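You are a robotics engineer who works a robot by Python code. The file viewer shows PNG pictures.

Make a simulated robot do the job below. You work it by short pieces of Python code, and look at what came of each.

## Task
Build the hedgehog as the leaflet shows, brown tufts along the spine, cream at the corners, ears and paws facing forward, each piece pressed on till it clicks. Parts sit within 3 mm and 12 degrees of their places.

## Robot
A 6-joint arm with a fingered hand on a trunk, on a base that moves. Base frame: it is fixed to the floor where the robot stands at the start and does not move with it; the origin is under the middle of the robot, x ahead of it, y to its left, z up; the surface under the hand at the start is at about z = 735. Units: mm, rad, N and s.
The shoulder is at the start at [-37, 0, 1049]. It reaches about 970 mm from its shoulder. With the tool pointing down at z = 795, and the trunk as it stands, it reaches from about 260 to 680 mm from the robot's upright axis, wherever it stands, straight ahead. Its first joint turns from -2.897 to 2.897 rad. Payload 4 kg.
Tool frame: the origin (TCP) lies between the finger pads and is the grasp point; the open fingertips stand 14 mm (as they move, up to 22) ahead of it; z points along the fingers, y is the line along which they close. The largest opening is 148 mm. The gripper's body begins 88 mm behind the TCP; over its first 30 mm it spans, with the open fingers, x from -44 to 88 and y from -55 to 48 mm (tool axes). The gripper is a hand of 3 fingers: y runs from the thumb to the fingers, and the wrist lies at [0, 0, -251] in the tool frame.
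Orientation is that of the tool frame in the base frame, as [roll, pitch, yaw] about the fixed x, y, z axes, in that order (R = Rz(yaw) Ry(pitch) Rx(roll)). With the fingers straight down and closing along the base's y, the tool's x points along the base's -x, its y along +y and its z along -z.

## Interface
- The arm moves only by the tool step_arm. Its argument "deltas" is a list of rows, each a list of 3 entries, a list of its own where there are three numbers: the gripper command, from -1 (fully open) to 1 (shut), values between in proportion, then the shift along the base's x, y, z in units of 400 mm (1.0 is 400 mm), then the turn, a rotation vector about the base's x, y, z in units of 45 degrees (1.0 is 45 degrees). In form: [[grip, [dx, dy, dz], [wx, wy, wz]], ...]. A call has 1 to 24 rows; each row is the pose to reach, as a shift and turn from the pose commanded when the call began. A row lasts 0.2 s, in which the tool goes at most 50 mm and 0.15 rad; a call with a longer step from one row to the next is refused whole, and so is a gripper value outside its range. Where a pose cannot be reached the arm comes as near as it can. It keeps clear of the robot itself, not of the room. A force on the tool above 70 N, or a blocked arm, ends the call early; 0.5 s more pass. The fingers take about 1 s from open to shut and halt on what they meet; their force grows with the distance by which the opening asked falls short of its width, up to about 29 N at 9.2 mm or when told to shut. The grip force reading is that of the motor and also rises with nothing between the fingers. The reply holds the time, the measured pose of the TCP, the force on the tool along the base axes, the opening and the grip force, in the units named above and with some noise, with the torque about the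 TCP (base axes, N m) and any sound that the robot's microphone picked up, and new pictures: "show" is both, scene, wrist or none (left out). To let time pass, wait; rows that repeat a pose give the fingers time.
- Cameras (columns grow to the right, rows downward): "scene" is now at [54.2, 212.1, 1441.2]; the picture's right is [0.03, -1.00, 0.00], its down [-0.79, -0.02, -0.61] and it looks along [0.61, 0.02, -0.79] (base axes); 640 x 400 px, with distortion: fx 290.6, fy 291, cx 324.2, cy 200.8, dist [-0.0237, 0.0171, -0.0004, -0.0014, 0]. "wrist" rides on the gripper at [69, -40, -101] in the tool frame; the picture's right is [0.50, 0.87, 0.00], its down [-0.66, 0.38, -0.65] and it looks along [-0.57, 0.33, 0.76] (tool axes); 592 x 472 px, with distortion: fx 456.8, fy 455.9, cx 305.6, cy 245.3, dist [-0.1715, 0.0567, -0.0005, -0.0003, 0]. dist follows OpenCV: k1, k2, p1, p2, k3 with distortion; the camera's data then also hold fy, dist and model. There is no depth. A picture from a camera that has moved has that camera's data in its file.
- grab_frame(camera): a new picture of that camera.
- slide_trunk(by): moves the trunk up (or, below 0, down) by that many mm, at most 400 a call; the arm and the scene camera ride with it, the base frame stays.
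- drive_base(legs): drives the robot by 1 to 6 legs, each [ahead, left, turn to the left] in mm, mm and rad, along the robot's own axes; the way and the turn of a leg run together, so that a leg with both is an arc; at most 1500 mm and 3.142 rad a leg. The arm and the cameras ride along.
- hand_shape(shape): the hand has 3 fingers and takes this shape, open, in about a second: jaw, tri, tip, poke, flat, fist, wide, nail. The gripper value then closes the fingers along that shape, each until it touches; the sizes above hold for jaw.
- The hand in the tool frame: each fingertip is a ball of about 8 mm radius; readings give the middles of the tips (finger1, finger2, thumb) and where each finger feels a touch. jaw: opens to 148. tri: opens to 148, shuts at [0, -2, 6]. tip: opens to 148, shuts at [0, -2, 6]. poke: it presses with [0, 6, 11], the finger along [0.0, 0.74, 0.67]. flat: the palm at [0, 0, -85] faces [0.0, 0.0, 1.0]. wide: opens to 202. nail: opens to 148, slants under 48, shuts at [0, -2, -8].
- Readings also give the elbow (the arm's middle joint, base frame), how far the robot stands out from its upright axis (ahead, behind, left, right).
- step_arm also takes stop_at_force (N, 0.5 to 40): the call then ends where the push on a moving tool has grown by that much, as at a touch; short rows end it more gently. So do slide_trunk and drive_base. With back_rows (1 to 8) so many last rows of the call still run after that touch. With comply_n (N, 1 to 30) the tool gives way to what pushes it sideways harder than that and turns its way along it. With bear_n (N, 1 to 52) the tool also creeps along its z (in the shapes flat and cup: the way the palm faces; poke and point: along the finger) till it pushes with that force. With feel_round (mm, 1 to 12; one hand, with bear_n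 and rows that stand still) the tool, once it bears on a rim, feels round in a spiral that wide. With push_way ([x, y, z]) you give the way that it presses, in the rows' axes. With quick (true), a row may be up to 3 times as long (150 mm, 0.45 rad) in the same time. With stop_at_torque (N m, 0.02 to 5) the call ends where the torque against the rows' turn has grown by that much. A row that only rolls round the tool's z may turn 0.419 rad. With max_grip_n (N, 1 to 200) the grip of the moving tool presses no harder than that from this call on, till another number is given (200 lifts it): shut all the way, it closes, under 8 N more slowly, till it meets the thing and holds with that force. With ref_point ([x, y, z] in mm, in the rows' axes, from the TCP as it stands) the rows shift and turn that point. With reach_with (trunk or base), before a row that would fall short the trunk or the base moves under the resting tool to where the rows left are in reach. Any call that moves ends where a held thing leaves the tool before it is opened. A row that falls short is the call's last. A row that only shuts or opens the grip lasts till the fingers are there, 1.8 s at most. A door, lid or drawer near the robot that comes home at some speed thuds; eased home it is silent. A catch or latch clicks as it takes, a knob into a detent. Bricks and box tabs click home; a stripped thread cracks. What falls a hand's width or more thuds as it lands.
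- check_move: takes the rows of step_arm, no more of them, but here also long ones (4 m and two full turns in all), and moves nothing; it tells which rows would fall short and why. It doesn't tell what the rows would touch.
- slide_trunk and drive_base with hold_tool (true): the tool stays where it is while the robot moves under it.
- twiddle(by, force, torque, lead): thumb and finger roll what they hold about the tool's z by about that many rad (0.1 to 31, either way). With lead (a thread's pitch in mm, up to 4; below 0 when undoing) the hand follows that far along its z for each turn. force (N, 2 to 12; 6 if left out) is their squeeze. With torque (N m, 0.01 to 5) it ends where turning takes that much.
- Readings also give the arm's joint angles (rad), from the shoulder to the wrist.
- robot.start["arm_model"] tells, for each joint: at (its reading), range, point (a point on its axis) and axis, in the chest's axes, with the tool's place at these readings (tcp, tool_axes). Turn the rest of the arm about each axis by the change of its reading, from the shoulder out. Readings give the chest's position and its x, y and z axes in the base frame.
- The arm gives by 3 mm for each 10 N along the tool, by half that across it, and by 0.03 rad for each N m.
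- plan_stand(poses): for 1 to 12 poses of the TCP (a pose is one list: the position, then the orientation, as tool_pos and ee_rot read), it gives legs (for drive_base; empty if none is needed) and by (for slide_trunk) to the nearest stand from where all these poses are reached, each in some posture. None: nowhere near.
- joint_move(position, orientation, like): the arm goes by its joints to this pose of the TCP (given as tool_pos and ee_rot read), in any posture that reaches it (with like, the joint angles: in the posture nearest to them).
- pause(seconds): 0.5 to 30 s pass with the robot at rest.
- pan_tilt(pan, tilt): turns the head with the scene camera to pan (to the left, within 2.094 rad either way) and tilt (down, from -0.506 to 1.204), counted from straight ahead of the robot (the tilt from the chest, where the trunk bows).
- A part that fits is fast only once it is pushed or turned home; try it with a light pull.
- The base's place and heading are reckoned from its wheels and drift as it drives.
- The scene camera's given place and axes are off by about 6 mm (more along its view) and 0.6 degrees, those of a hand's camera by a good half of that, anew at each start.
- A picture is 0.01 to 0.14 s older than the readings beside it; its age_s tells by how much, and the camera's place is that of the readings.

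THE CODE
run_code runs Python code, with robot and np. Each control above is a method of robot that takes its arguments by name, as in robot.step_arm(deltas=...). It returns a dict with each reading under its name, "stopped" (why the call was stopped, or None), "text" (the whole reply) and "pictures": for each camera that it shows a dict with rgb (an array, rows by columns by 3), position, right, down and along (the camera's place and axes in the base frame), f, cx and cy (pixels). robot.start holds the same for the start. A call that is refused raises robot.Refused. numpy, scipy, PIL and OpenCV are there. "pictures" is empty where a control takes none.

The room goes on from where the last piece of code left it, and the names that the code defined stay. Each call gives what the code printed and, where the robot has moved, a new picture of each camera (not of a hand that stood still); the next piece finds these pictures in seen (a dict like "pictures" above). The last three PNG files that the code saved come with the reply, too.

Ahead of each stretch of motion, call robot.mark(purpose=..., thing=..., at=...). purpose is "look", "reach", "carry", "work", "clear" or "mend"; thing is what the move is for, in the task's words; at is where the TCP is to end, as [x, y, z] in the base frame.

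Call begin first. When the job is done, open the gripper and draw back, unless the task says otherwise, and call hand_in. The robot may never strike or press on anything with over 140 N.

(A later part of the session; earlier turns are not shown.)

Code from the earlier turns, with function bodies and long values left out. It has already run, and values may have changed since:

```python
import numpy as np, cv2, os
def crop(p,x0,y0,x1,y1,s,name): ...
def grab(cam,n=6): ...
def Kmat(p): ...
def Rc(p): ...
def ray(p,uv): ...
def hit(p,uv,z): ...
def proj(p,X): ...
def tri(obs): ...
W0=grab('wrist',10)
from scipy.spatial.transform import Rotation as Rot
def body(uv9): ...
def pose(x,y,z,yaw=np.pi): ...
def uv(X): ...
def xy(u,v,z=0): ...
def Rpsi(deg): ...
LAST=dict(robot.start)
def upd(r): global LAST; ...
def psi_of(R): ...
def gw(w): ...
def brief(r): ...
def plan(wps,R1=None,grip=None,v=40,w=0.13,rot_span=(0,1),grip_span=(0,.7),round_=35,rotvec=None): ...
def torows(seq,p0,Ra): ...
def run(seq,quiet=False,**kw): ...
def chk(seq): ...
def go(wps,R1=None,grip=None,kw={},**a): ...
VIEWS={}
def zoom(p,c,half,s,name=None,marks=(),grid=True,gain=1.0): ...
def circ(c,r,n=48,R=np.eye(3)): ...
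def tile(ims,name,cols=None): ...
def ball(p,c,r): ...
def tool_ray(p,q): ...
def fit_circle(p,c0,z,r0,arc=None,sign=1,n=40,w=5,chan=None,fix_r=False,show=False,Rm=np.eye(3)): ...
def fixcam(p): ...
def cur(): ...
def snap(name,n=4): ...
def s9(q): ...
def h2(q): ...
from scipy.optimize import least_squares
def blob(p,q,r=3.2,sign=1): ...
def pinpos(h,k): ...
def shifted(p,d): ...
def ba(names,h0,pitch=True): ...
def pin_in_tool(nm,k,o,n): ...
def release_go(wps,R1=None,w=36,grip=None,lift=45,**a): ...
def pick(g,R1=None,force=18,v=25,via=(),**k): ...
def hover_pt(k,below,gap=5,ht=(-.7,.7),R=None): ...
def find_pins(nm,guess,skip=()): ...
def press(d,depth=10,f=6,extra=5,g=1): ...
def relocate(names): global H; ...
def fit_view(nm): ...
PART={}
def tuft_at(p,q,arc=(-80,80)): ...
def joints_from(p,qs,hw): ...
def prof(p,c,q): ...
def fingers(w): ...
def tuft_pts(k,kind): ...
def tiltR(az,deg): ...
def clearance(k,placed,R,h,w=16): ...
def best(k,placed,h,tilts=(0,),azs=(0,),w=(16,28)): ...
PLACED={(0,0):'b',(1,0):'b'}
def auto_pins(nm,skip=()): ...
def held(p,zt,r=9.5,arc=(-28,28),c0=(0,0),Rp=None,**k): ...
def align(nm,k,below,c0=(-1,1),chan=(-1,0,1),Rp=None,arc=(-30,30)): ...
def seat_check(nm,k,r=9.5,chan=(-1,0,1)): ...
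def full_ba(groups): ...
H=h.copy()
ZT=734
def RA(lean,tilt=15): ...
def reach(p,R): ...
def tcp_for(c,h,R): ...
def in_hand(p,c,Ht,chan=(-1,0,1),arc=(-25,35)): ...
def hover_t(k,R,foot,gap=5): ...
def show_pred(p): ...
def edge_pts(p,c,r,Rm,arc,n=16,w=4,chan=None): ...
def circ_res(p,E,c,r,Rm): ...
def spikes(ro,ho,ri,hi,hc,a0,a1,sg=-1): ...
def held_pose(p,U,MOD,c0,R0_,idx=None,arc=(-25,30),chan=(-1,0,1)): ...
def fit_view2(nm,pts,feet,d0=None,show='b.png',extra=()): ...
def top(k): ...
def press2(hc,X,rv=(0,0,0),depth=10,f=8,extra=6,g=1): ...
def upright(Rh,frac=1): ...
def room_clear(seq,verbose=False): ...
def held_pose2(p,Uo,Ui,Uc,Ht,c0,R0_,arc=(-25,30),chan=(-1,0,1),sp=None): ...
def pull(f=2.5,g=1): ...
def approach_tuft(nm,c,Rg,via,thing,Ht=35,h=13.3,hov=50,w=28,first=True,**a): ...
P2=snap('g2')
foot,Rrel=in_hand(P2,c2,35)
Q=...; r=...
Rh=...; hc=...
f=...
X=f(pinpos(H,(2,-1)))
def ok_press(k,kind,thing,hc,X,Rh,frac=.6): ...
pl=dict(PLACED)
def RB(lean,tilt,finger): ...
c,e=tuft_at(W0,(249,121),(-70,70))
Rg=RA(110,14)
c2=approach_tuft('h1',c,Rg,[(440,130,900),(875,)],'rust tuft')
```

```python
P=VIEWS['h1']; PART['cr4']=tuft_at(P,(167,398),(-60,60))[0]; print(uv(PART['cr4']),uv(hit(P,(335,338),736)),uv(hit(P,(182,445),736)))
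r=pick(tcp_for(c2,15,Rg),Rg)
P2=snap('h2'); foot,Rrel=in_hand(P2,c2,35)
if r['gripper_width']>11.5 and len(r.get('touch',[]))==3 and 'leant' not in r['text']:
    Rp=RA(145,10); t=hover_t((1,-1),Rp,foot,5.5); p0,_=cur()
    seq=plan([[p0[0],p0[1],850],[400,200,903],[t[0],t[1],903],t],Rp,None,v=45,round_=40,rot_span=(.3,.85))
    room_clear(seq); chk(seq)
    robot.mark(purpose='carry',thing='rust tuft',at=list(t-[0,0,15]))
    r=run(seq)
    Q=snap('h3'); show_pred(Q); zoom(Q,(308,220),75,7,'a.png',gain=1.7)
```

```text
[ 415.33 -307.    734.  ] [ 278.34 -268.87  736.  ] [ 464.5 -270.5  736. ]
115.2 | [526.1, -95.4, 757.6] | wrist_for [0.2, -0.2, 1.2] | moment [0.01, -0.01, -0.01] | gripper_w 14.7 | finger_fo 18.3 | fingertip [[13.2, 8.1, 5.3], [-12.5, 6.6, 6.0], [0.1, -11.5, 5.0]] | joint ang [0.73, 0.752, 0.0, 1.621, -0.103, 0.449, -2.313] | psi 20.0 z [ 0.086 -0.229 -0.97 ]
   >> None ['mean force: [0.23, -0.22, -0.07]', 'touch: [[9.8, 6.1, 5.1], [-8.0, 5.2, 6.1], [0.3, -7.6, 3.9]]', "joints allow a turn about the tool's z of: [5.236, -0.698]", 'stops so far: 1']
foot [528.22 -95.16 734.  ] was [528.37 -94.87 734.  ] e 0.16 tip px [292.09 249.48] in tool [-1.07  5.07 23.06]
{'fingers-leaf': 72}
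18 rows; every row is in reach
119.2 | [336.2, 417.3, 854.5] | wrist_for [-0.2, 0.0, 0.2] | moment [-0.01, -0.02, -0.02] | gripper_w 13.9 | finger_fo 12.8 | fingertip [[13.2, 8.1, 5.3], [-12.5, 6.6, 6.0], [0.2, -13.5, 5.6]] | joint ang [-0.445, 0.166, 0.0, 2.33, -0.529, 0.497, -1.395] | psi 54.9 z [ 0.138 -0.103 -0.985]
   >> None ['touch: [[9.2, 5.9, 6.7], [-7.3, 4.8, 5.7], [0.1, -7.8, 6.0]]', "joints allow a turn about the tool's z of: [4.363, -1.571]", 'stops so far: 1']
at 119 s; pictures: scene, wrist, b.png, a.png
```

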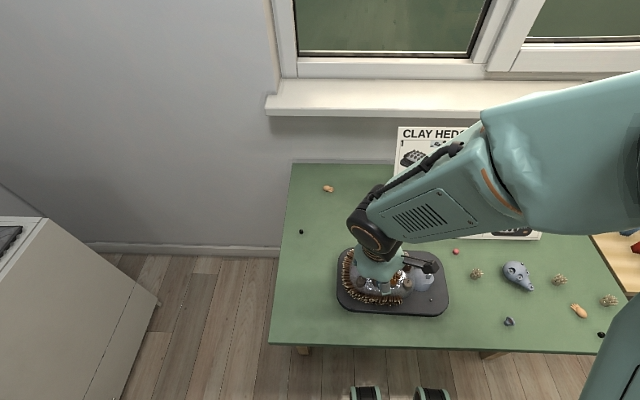

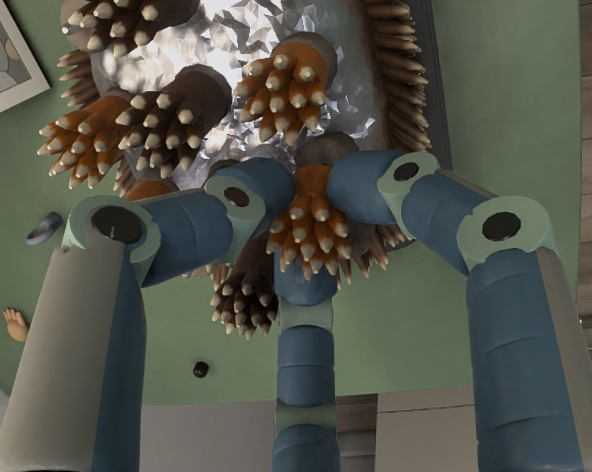

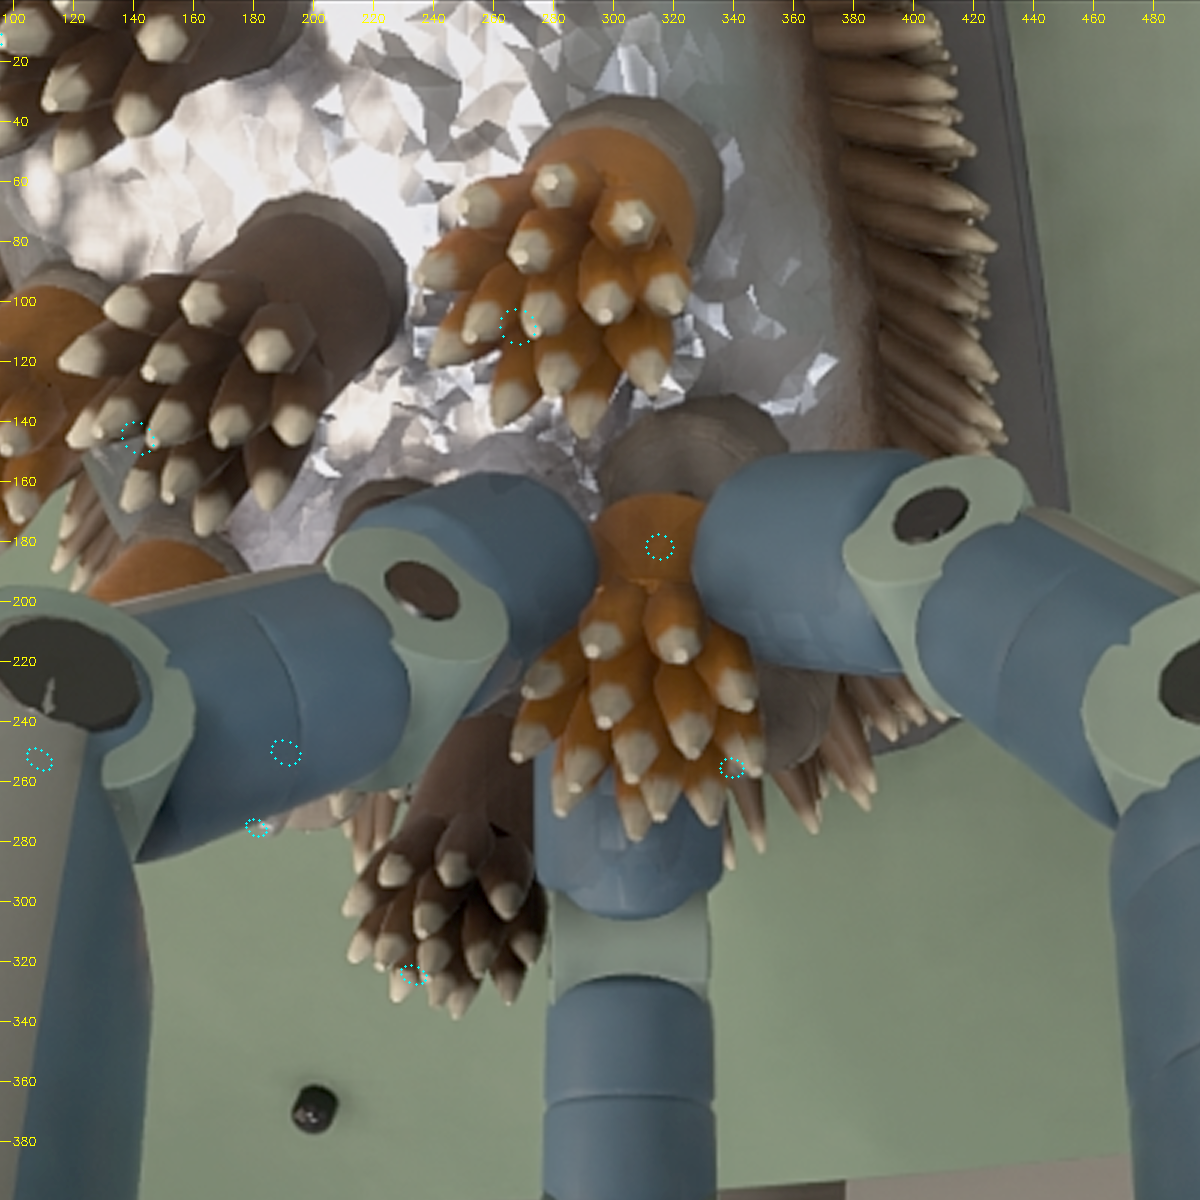

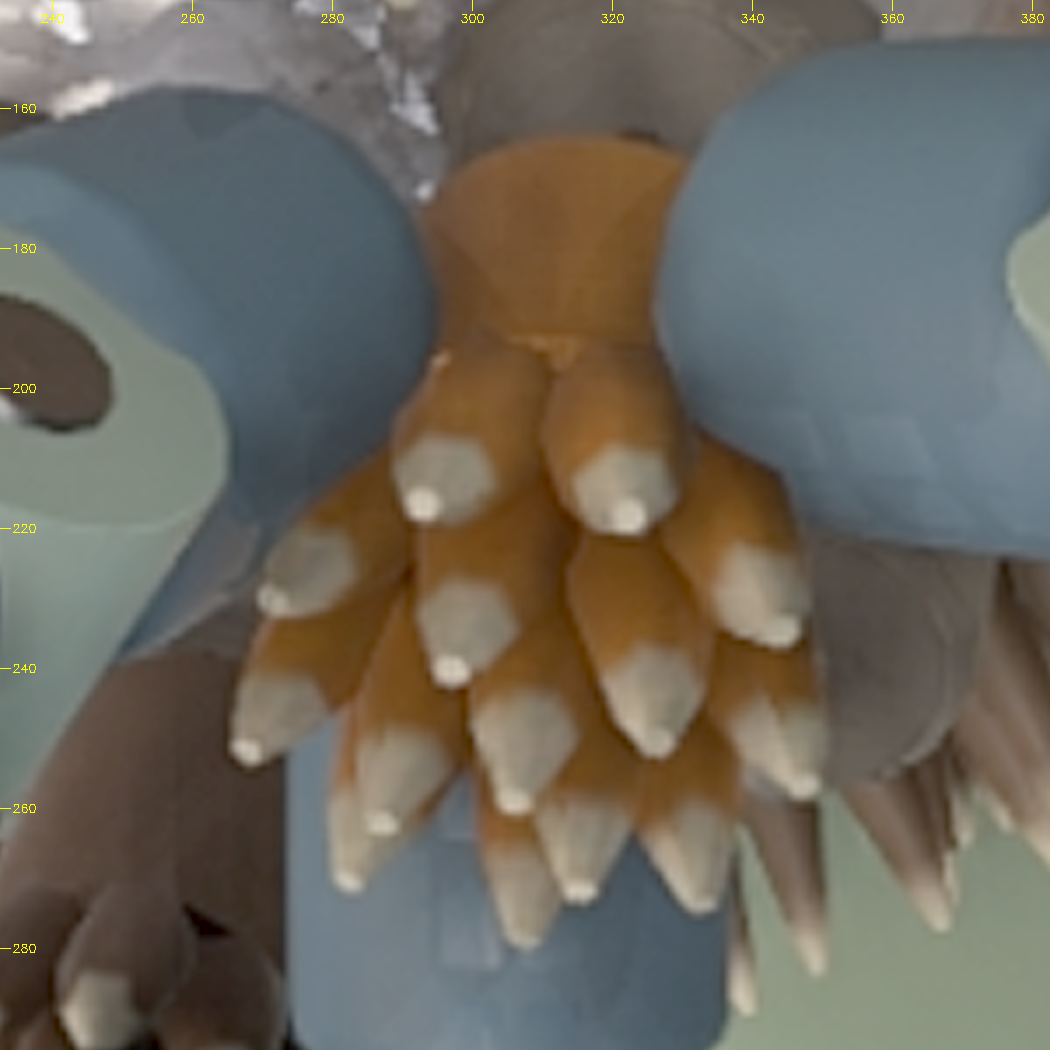

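```python
hc,Rh=held_pose2(Q,[(293,216.4),(322.3,218),(344,234.7),(347.3,256.7),(333,273.7),(307.7,278.8),(282.3,270.7),(267.8,251.6),(271.5,230)],[(297,240.2),(326,250.7),(315.5,272),(287,262)],(306,259),35,Q['tcp']+Q['Rt']@foot,Q['Rt']@Rrel)
f=fit_view2('h3',[(top((2,-1)),(273.5,109)),(top((2,0)),(146.3,145.5)),(pinpos(H,(0,1)),(184,275.3)),(top((0,0)),(236.7,326))],[((2,-1),(-55,55)),((2,0),(-50,50))])
X=f(pinpos(H,(1,-1))); print(X,X-hc)
if np.abs(f.d[:3]).max()<4: ok_press((1,-1),'r','rust tuft',hc,X,Rh)
```

```text
foot [336.09 417.61 832.82] tool [-0.46  4.28 21.86] axis [-0.042  0.05   0.998] tilt 3.7 rms 0.36
view off [ 1.25 -0.24  0.01] [-0.13 -0.11  0.06] pt res [[-0.1, 0.0], [-0.1, 0.3], [-0.1, 0.7], [0.2, -0.7]] rms 0.98
[335.5  416.57 829.64] [-0.58 -1.04 -3.18]
121.6 | [337.6, 414.6, 844.8] | wrist_for [-2.9, -0.3, 1.1] | moment [0.01, 0.03, 0.03] | gripper_w 15.2 | finger_fo 18.2 | fingertip [[13.2, 8.1, 5.3], [-12.2, 6.7, 4.7], [-0.1, -11.7, 4.8]] | joint ang [-0.405, 0.187, 0.0, 2.34, -0.469, 0.436, -1.477] | psi 54.9 z [ 0.115 -0.066 -0.991]
   >> stopped in row 9: the force on the tool changed by as much as was asked; the commanded pose now lies on the row's line, as far along as the tool got ['touch: [[10.7, 5.8, 5.1], [-8.0, 5.9, 5.7], [0.5, -7.0, 3.3]]', "joints allow a turn about the tool's z of: [4.363, -1.571]", 'heard: snap', 'stops so far: 1', "stopped in row 9: the force on the tool changed by as much as was asked; the commanded pose now lies on the row's line, as far along as the tool got"]
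foot minus pin top [ 1.41 -0.6  -7.07]
pull: stopped in row 3: the force on the tool changed by as much a rose 0.2 [-3.3, -0.1, -0.4] []
at 123 s; pictures: scene, wrist, a.png, b.png
```

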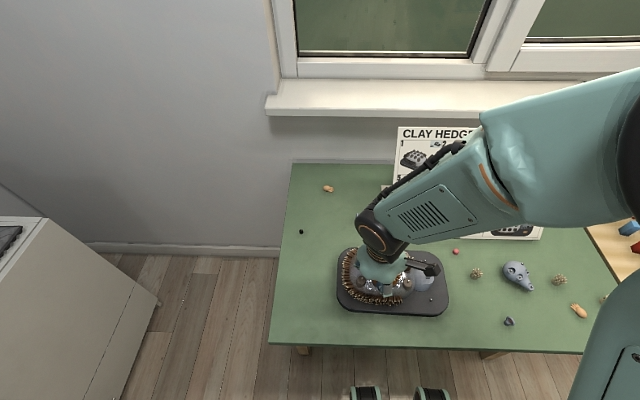

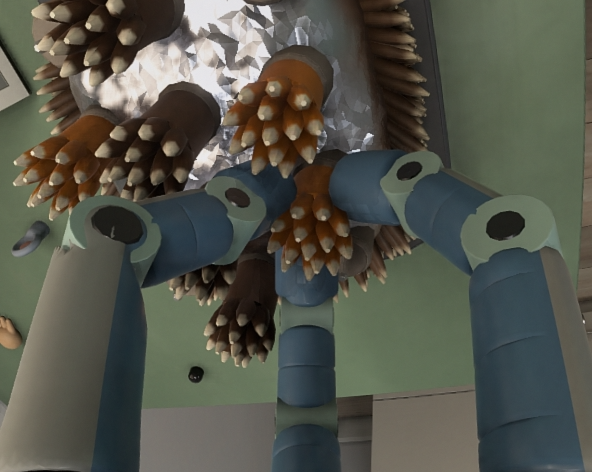

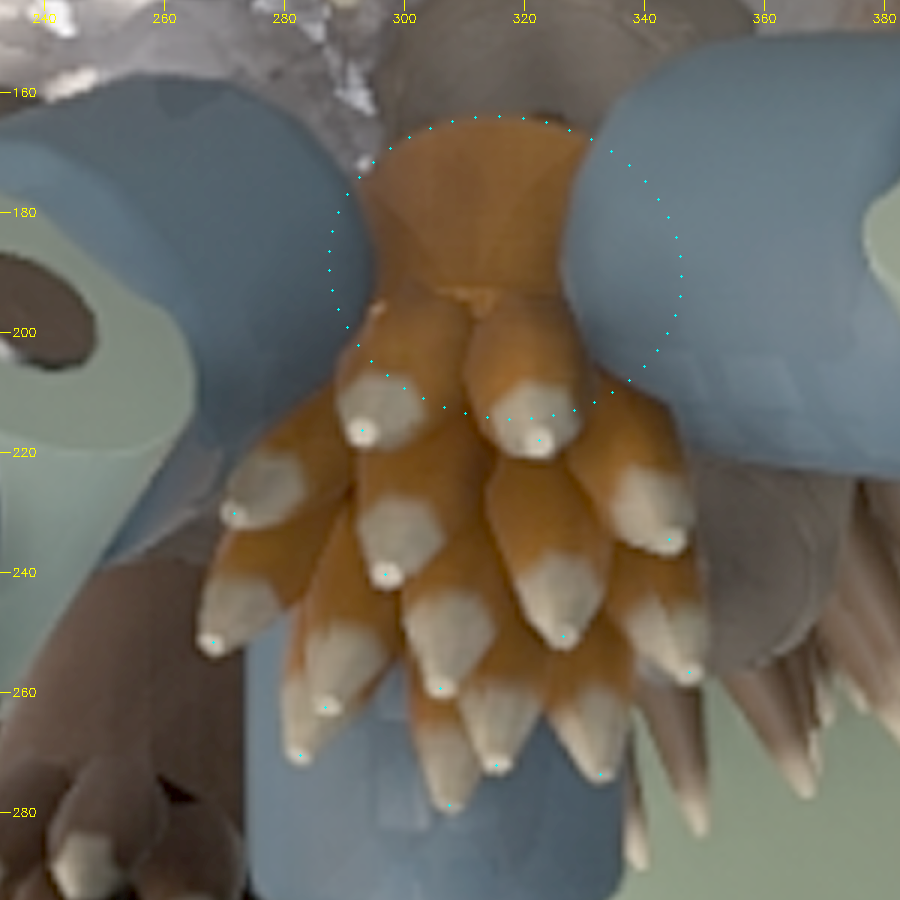

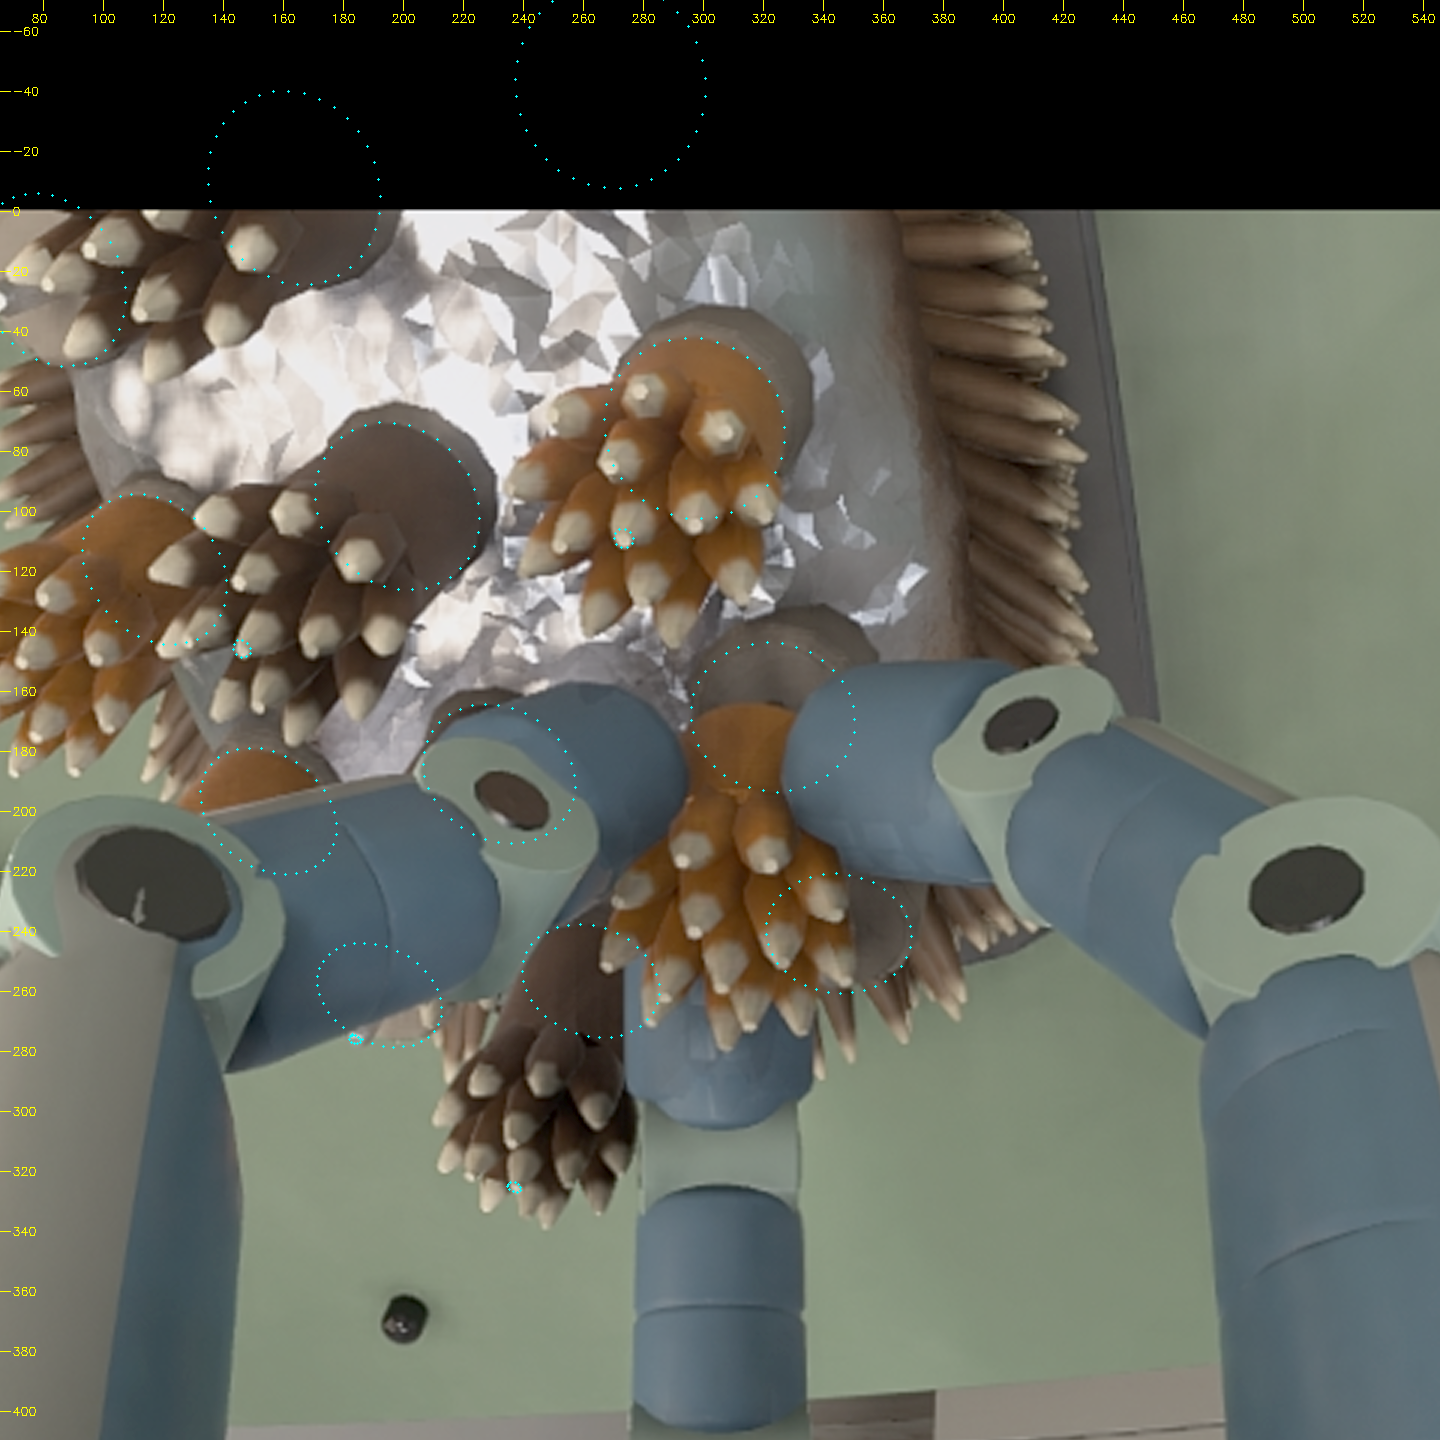

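```python
c=np.array([443.5,170,ZT]); Rg=RA(138,14); c2=approach_tuft('i1',c,Rg,[(895,)],'cream tuft',Ht=30,h=16)
```

```text
{}
126.4 | [442.0, 170.9, 807.7] | wrist_for [0.0, -0.5, 0.0] | moment [0.0, 0.0, -0.02] | gripper_w 34.8 | finger_fo 0.0 | fingertip [[22.0, 13.4, 5.9], [-22.4, 12.7, 6.1], [0.4, -26.4, 6.3]] | joint ang [0.272, 0.328, 0.0, 2.271, -0.557, 0.215, -1.909] | psi 48.0 z [ 0.177 -0.167 -0.97 ]
   >> None ["joints allow a turn about the tool's z of: [4.887, -1.047]", 'stops so far: 1']
[443.5 170.  734. ] [444.02 171.38 734.  ] 0.10486103842142944
at 126 s; pictures: scene, wrist, a.png
```

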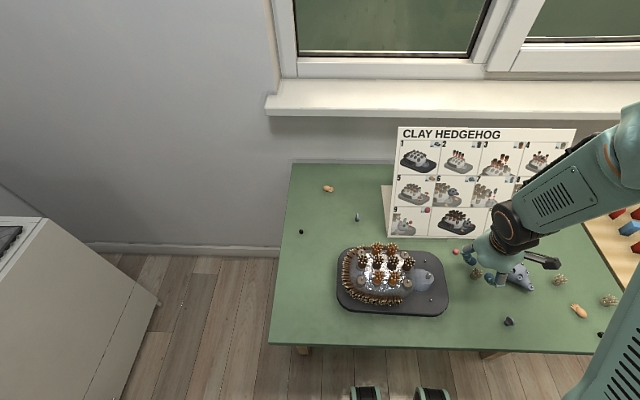

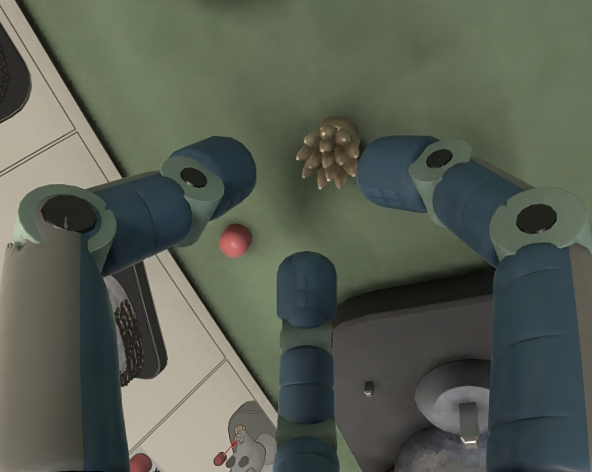

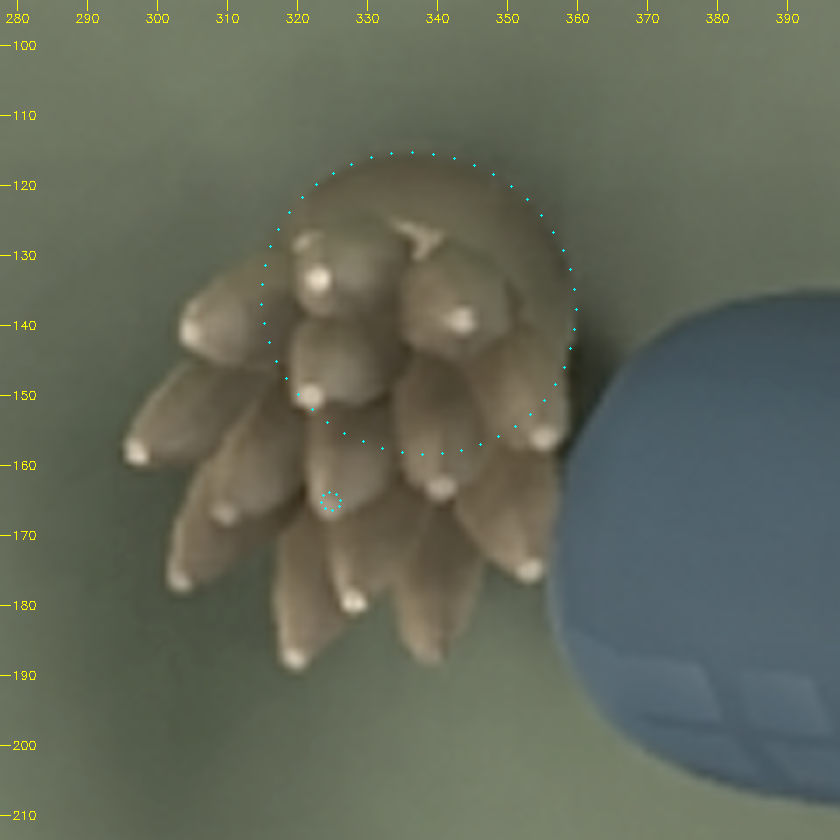

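```python
r=pick(tcp_for(c2,15.5,Rg),Rg)
P2=snap('i2'); foot,Rrel=in_hand(P2,c2,30,chan=None)
if r['gripper_width']>11.5 and len(r.get('touch',[]))==3 and 'leant' not in r['text']:
    Rp=RA(145,10); t=hover_t((0,-1),Rp,foot,6); p0,_=cur()
    seq=plan([[p0[0],p0[1],850],[390,270,903],[t[0],t[1],903],t],Rp,None,v=45,round_=40,rot_span=(.3,.85))
    room_clear(seq); chk(seq)
    robot.mark(purpose='carry',thing='cream tuft',at=list(t-[0,0,15]))
    r=run(seq)
    Q=snap('i3'); show_pred(Q); zoom(Q,(308,220),75,7,'c.png',gain=1.7)
```

```text
128.9 | [443.6, 172.8, 751.9] | wrist_for [0.1, 0.5, -0.4] | moment [0.01, -0.02, 0.0] | gripper_w 13.9 | finger_fo 12.9 | fingertip [[15.1, 7.6, 6.2], [-12.8, 7.3, 5.9], [-0.3, -12.0, 5.1]] | joint ang [0.271, 0.475, 0.0, 2.258, -1.168, 0.112, -1.286] | psi 48.0 z [ 0.181 -0.158 -0.971]
   >> None ['mean force: [-0.11, 0.1, 0.84]', 'touch: [[10.8, 7.4, 4.3], [-7.9, 5.2, 5.3], [-0.2, -6.0, 4.7]]', "joints allow a turn about the tool's z of: [4.363, -1.745]", 'stops so far: 1']
foot [443.79 173.76 734.  ] was [444.02 171.38 734.  ] e 1.03 tip px [294.32 250.68] in tool [-1.06  4.37 18.16]
{}
13 rows; every row is in reach
132.0 | [331.7, 446.8, 848.3] | wrist_for [0.4, 1.0, -0.8] | moment [0.0, -0.03, -0.01] | gripper_w 14.0 | finger_fo 17.9 | fingertip [[14.6, 8.2, 5.6], [-12.8, 8.1, 5.2], [-0.8, -10.4, 4.6]] | joint ang [-0.524, 0.213, 0.0, 2.29, -0.56, 0.513, -1.293] | psi 55.2 z [ 0.142 -0.104 -0.984]
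   >> None ['touch: [[9.8, 6.1, 5.4], [-8.7, 6.1, 5.2], [0.1, -6.5, 3.4]]', "joints allow a turn about the tool's z of: [4.189, -1.745]", 'stops so far: 1']
at 132 s; pictures: scene, wrist, a.png, b.png, c.png
```

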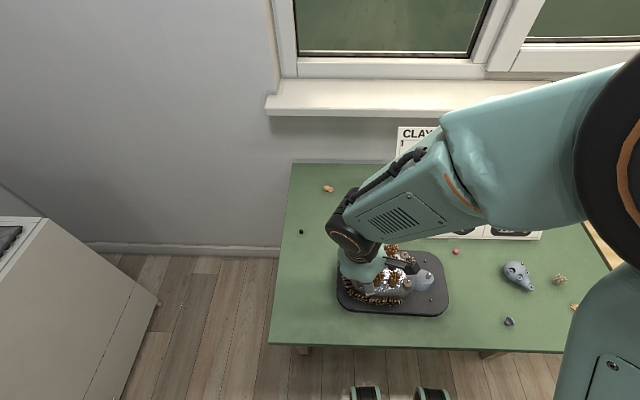

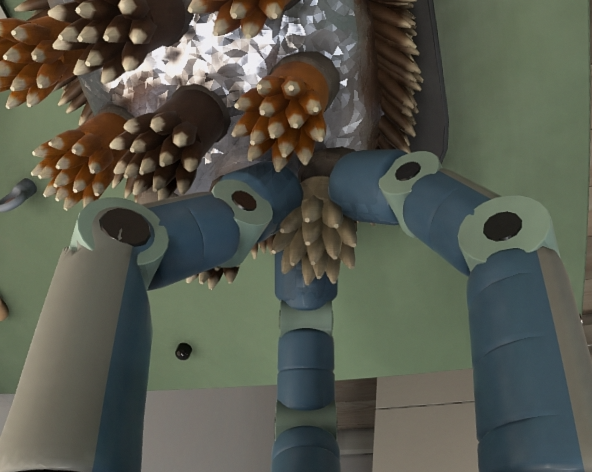

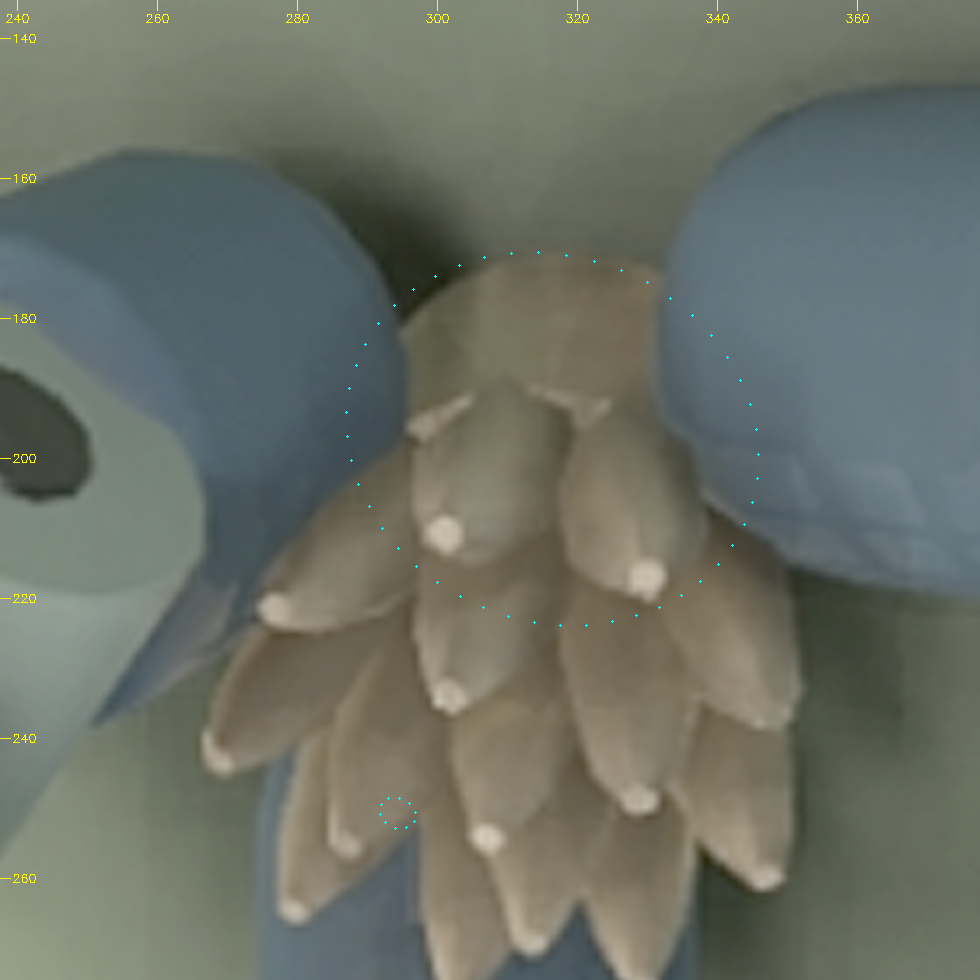

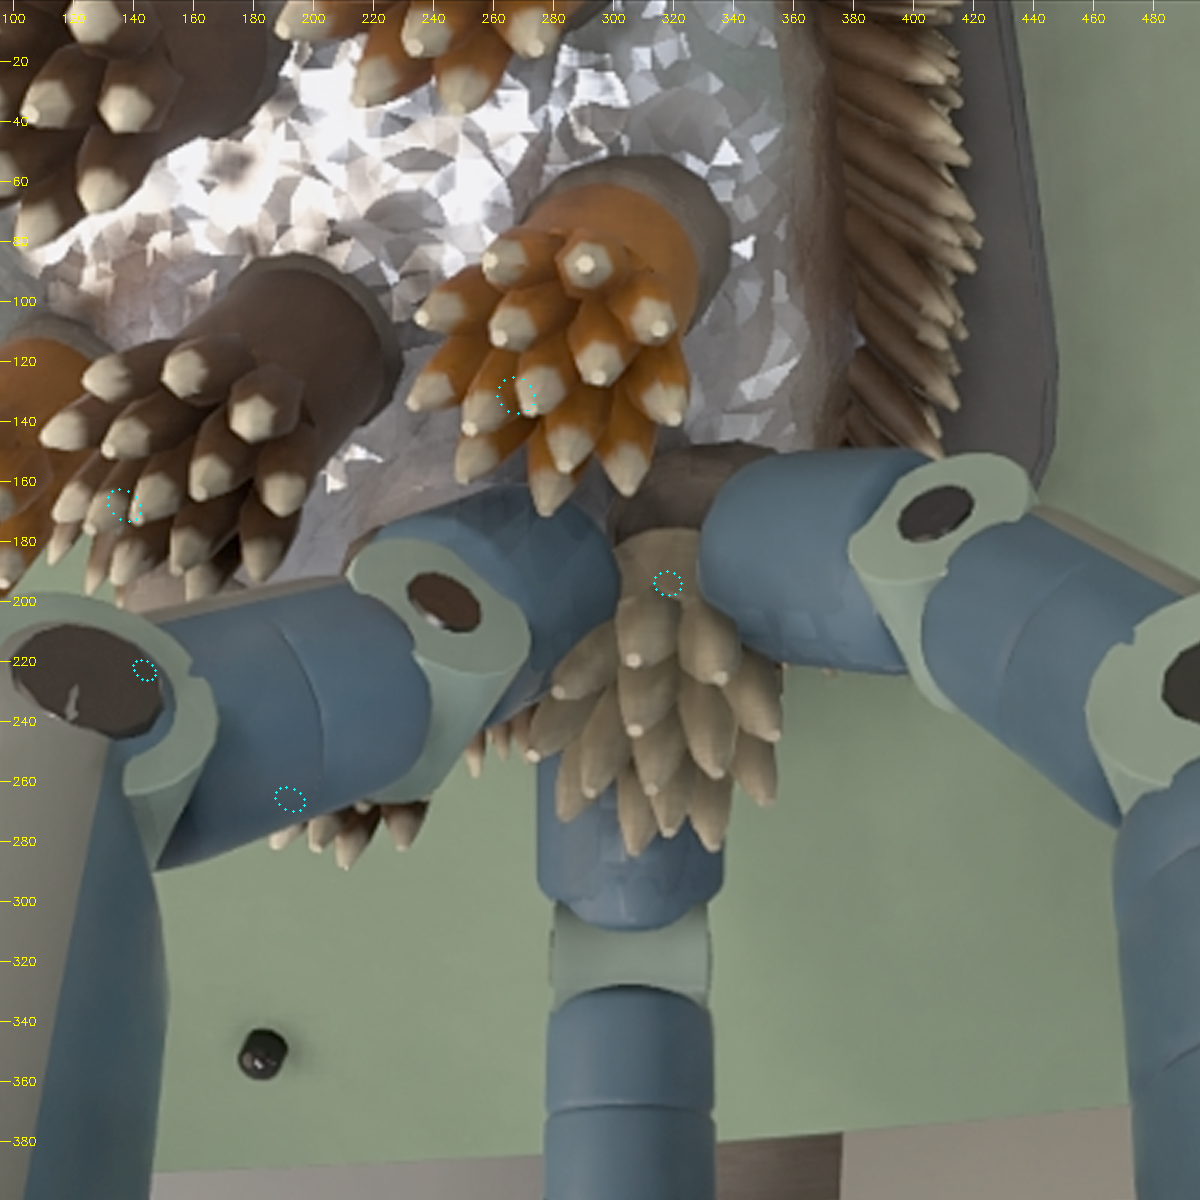

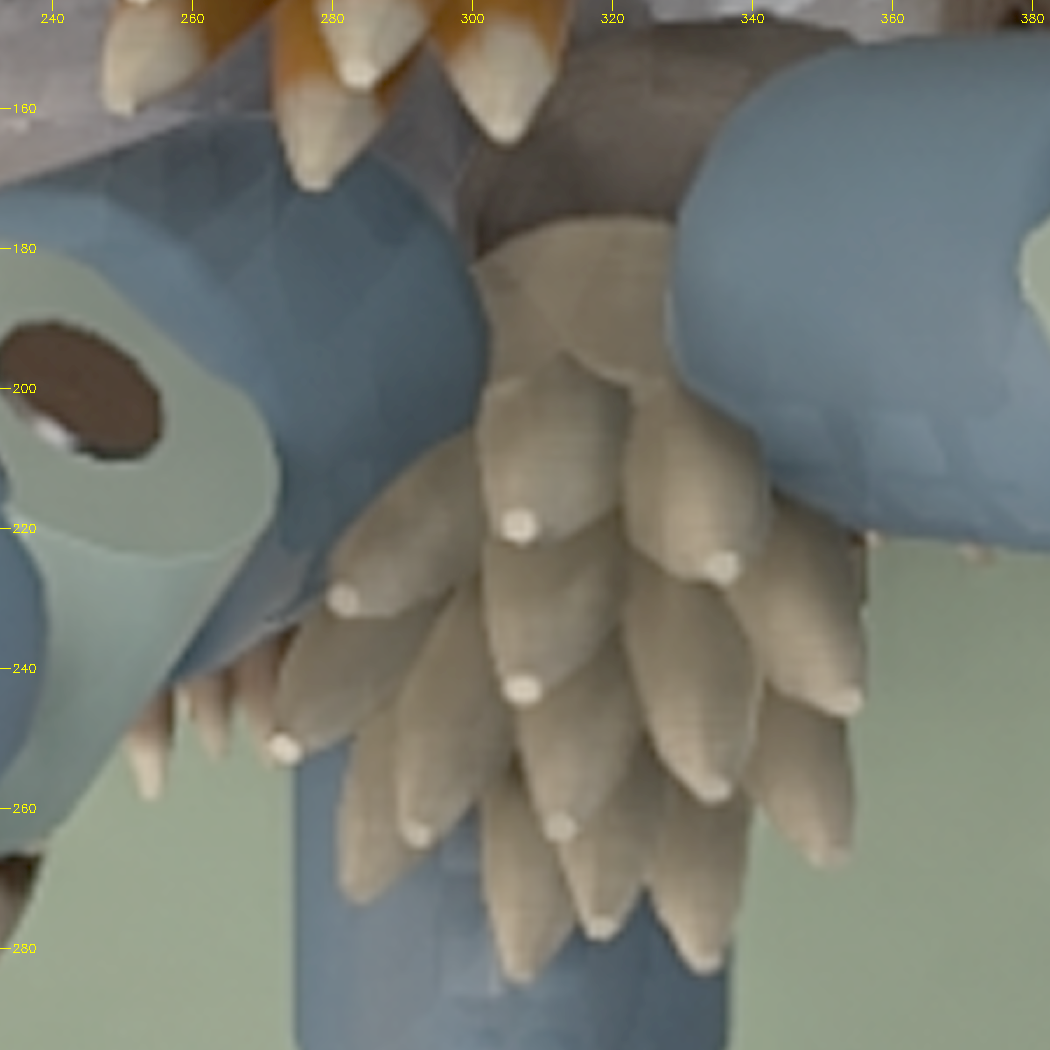

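```python
hc,Rh=held_pose2(Q,[(306.7,219.6),(335.7,225.5),(353.5,244.7),(351,267),(333,282.3),(306.8,284),(284,272.5),(273.3,251.4),(281.7,230.2)],[(307.2,243),(334.7,257.3),(318.3,277),(292,263.5)],(312.7,262.7),30,Q['tcp']+Q['Rt']@(foot+[0,1,0]),Q['Rt']@Rrel,chan=(-1,-1,-1),arc=(-22,22))
f=fit_view2('i3',[(top((1,-1)),(273.3,135.7)),(top((1,0)),(141.3,170.7))],[((1,-1),(-55,55)),((1,0),(-50,50)),((1,1),(-30,30))])
X=f(pinpos(H,(0,-1))); print(X,X-hc)
def clr_at(k,hc,Rh,frac=0):
    p0,Ra=cur(); Rr=Rot.from_rotvec(upright(Rh,frac)).as_matrix(); b=pinpos(H,k)-[0,0,10]; tcp=b+Rr@(p0-hc); R=Rr@Ra
    c=tcp+R@[0,0,6]; Pf,Rad=fingers(16); Pf=Pf.copy(); tips=np.array(LAST['fingertips'])
    for n,(ti,nom) in enumerate(((2,(0,-16)),(0,(13.9,8)),(1,(-13.9,8)))): Pf[24*n:24*n+16,:2]+=np.linspace(1,.6,16)[:,None]*(tips[ti,:2]-nom)
    Pw=tcp+Pf@R.T; ob=np.vstack([tuft_pts(q,t) for q,t in PLACED.items()])
    Dm=np.linalg.norm(Pw[:,None]-ob[None],axis=2)-Rad[:,None]; return [round(float(Dm[24*n:24*n+24].min()),1) for n in range(3)]
print(clr_at((0,-1),hc,Rh,0),clr_at((0,-1),hc,Rh,.6))
```

```text
foot [326.38 447.22 834.18] tool [ 2.22  6.38 13.54] axis [0.022 0.041 0.999] tilt 2.7 rms 2.43
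view off [ 1.27 -0.79 -0.65] [-0.06  0.39  0.24] pt res [[-0.1, -0.4], [-0.0, 0.9]] rms 1.36
[329.53 450.53 825.46] [ 3.15  3.31 -8.73]
[-2.2, 11.3, 10.3] [-2.6, 11.2, 10.4]
at 132 s; pictures: a.png, b.png
```

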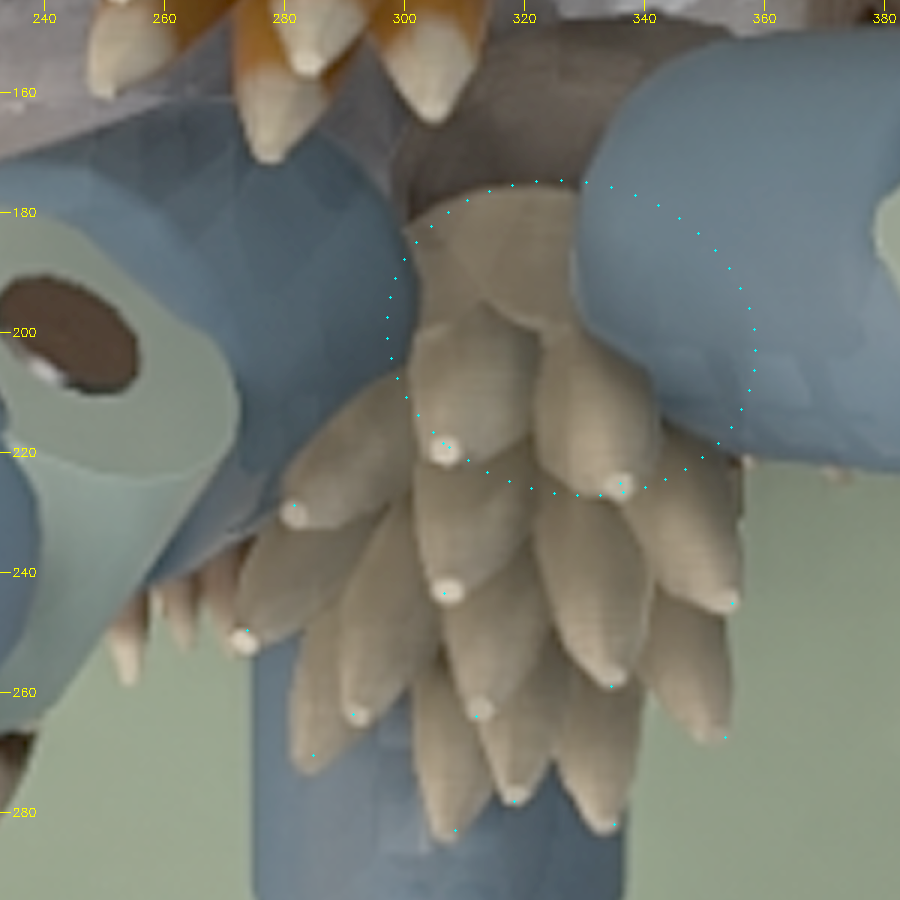

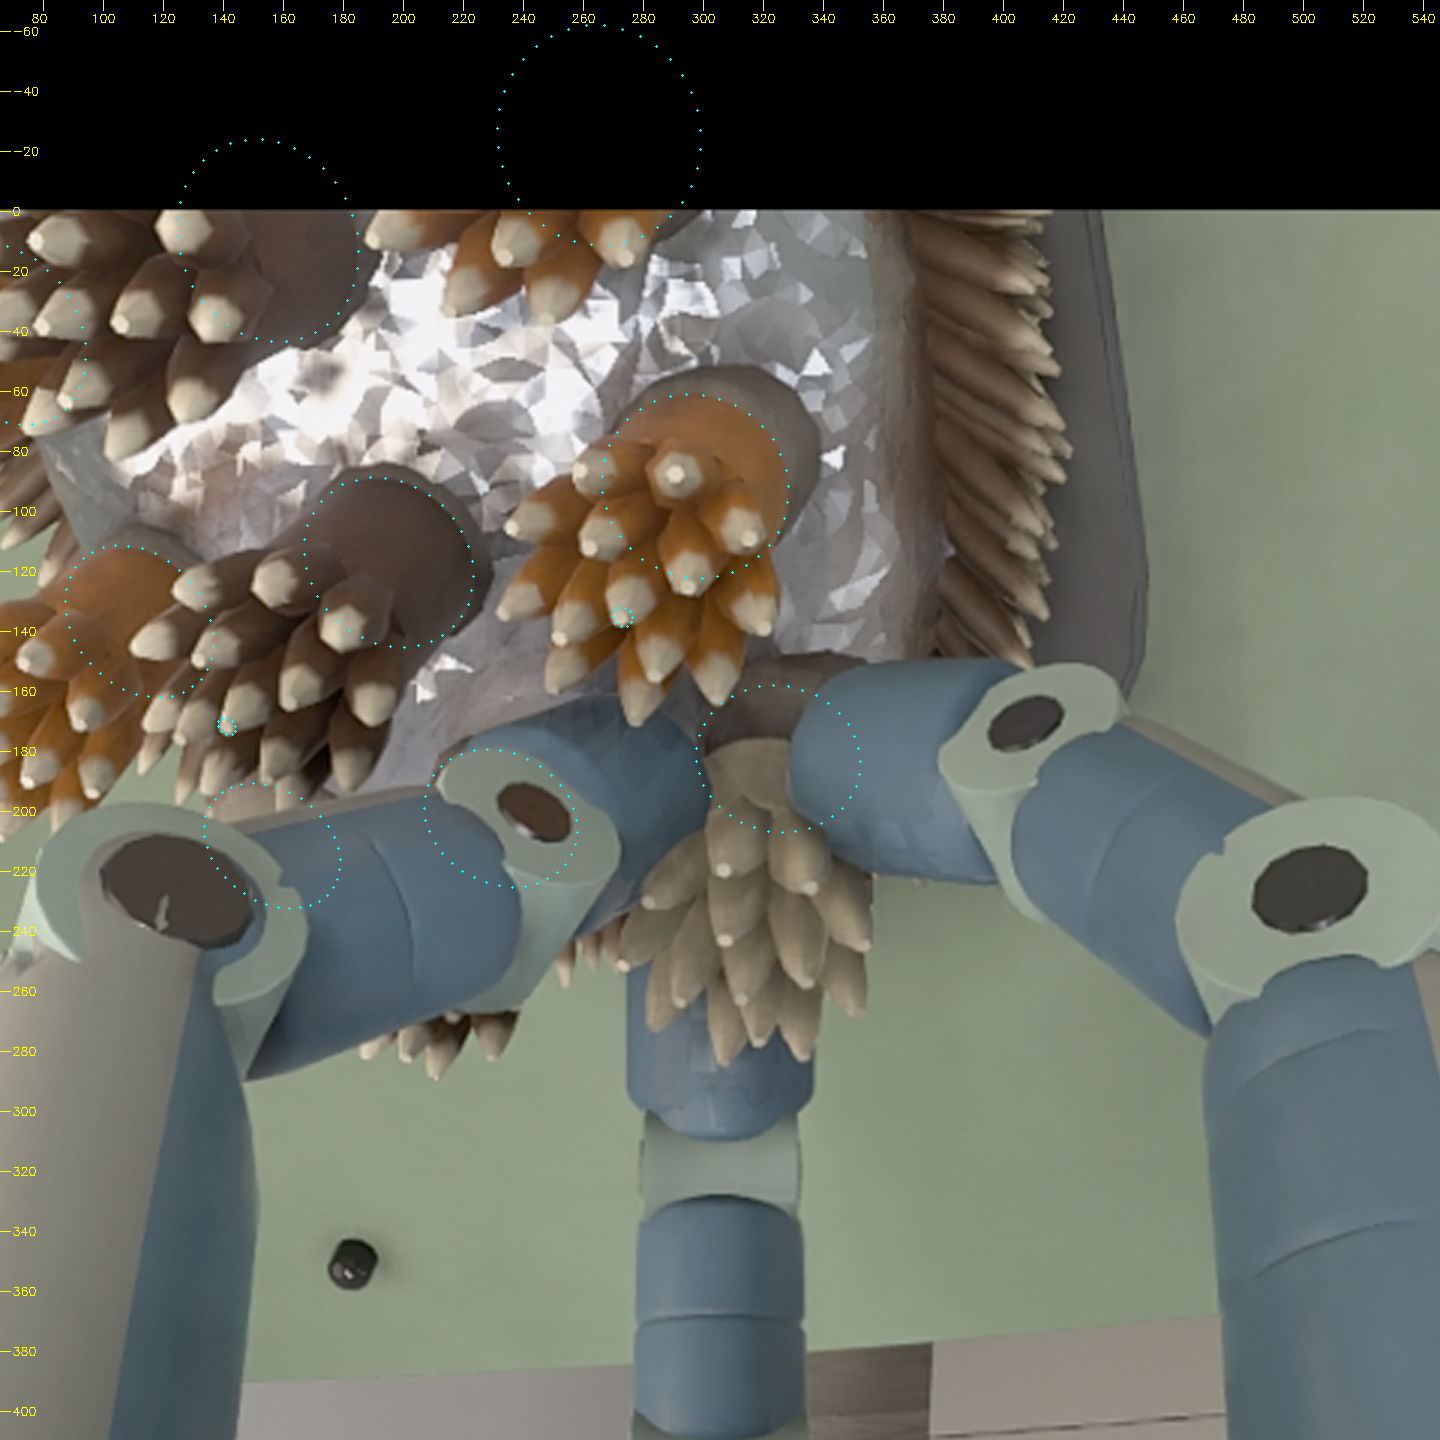

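```python
P=VIEWS['i1']; cI=np.array([444.02,171.38,734])
print(fit_circle(P,cI,734,9.5,(-85,75)))
U1=np.array([(323,133.3),(343.5,139.3),(355.3,156),(353.2,175),(339,187.3),(319.7,187.7),(303.2,176.7),(297,158),(304.5,141),(321.8,150.2),(340.5,163.2),(328,179.6),(309.7,167),(324.7,165.5)])
X0=hit(P,U1[0],760)-cI; X1=hit(P,U1[9],762)-cI
o=least_squares(lambda x:(proj(P,cI+spikes(*x))-U1).ravel(),[11.3,26,6,29,30,np.arctan2(X0[1],X0[0]),np.arctan2(X1[1],X1[0])]); SPC=o.x; print(SPC,np.abs(o.fun).max(),np.std(o.fun))
Uo=[(306.7,219.6),(335.7,225.5),(353.5,244.7),(351,267),(333,282.3),(306.8,284),(284,272.5),(273.3,251.4),(281.7,230.2)]; Ui=[(307.2,243),(334.7,257.3),(318.3,277),(292,263.5)]
hc,Rh=held_pose2(Q,Uo,Ui,(312.7,262.7),30,Q['tcp']+Q['Rt']@(foot+[0,1,0]),Q['Rt']@Rrel,chan=(-1,-1,-1),arc=(-22,14),sp=SPC[:5])
print(X-hc,clr_at((0,-1),hc,Rh,0),clr_at((0,-1),hc,Rh,.6))
```

```text
(array([443.97, 171.34, 734.  ]), np.float64(9.438021924770496), np.float64(0.09105157969433084))
[11.08 26.99  5.8  29.96 30.35 -1.64 -1.55] 0.3430194883085278 0.10876681651971469
foot [327.4  446.83 832.61] tool [ 1.96  5.61 15.28] axis [-0.013  0.06   0.998] tilt 3.5 rms 2.17
[ 2.13  3.7  -7.15] [-0.7, 12.4, 11.7] [-2.3, 12.1, 11.5]
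at 132 s; pictures: a.png
```

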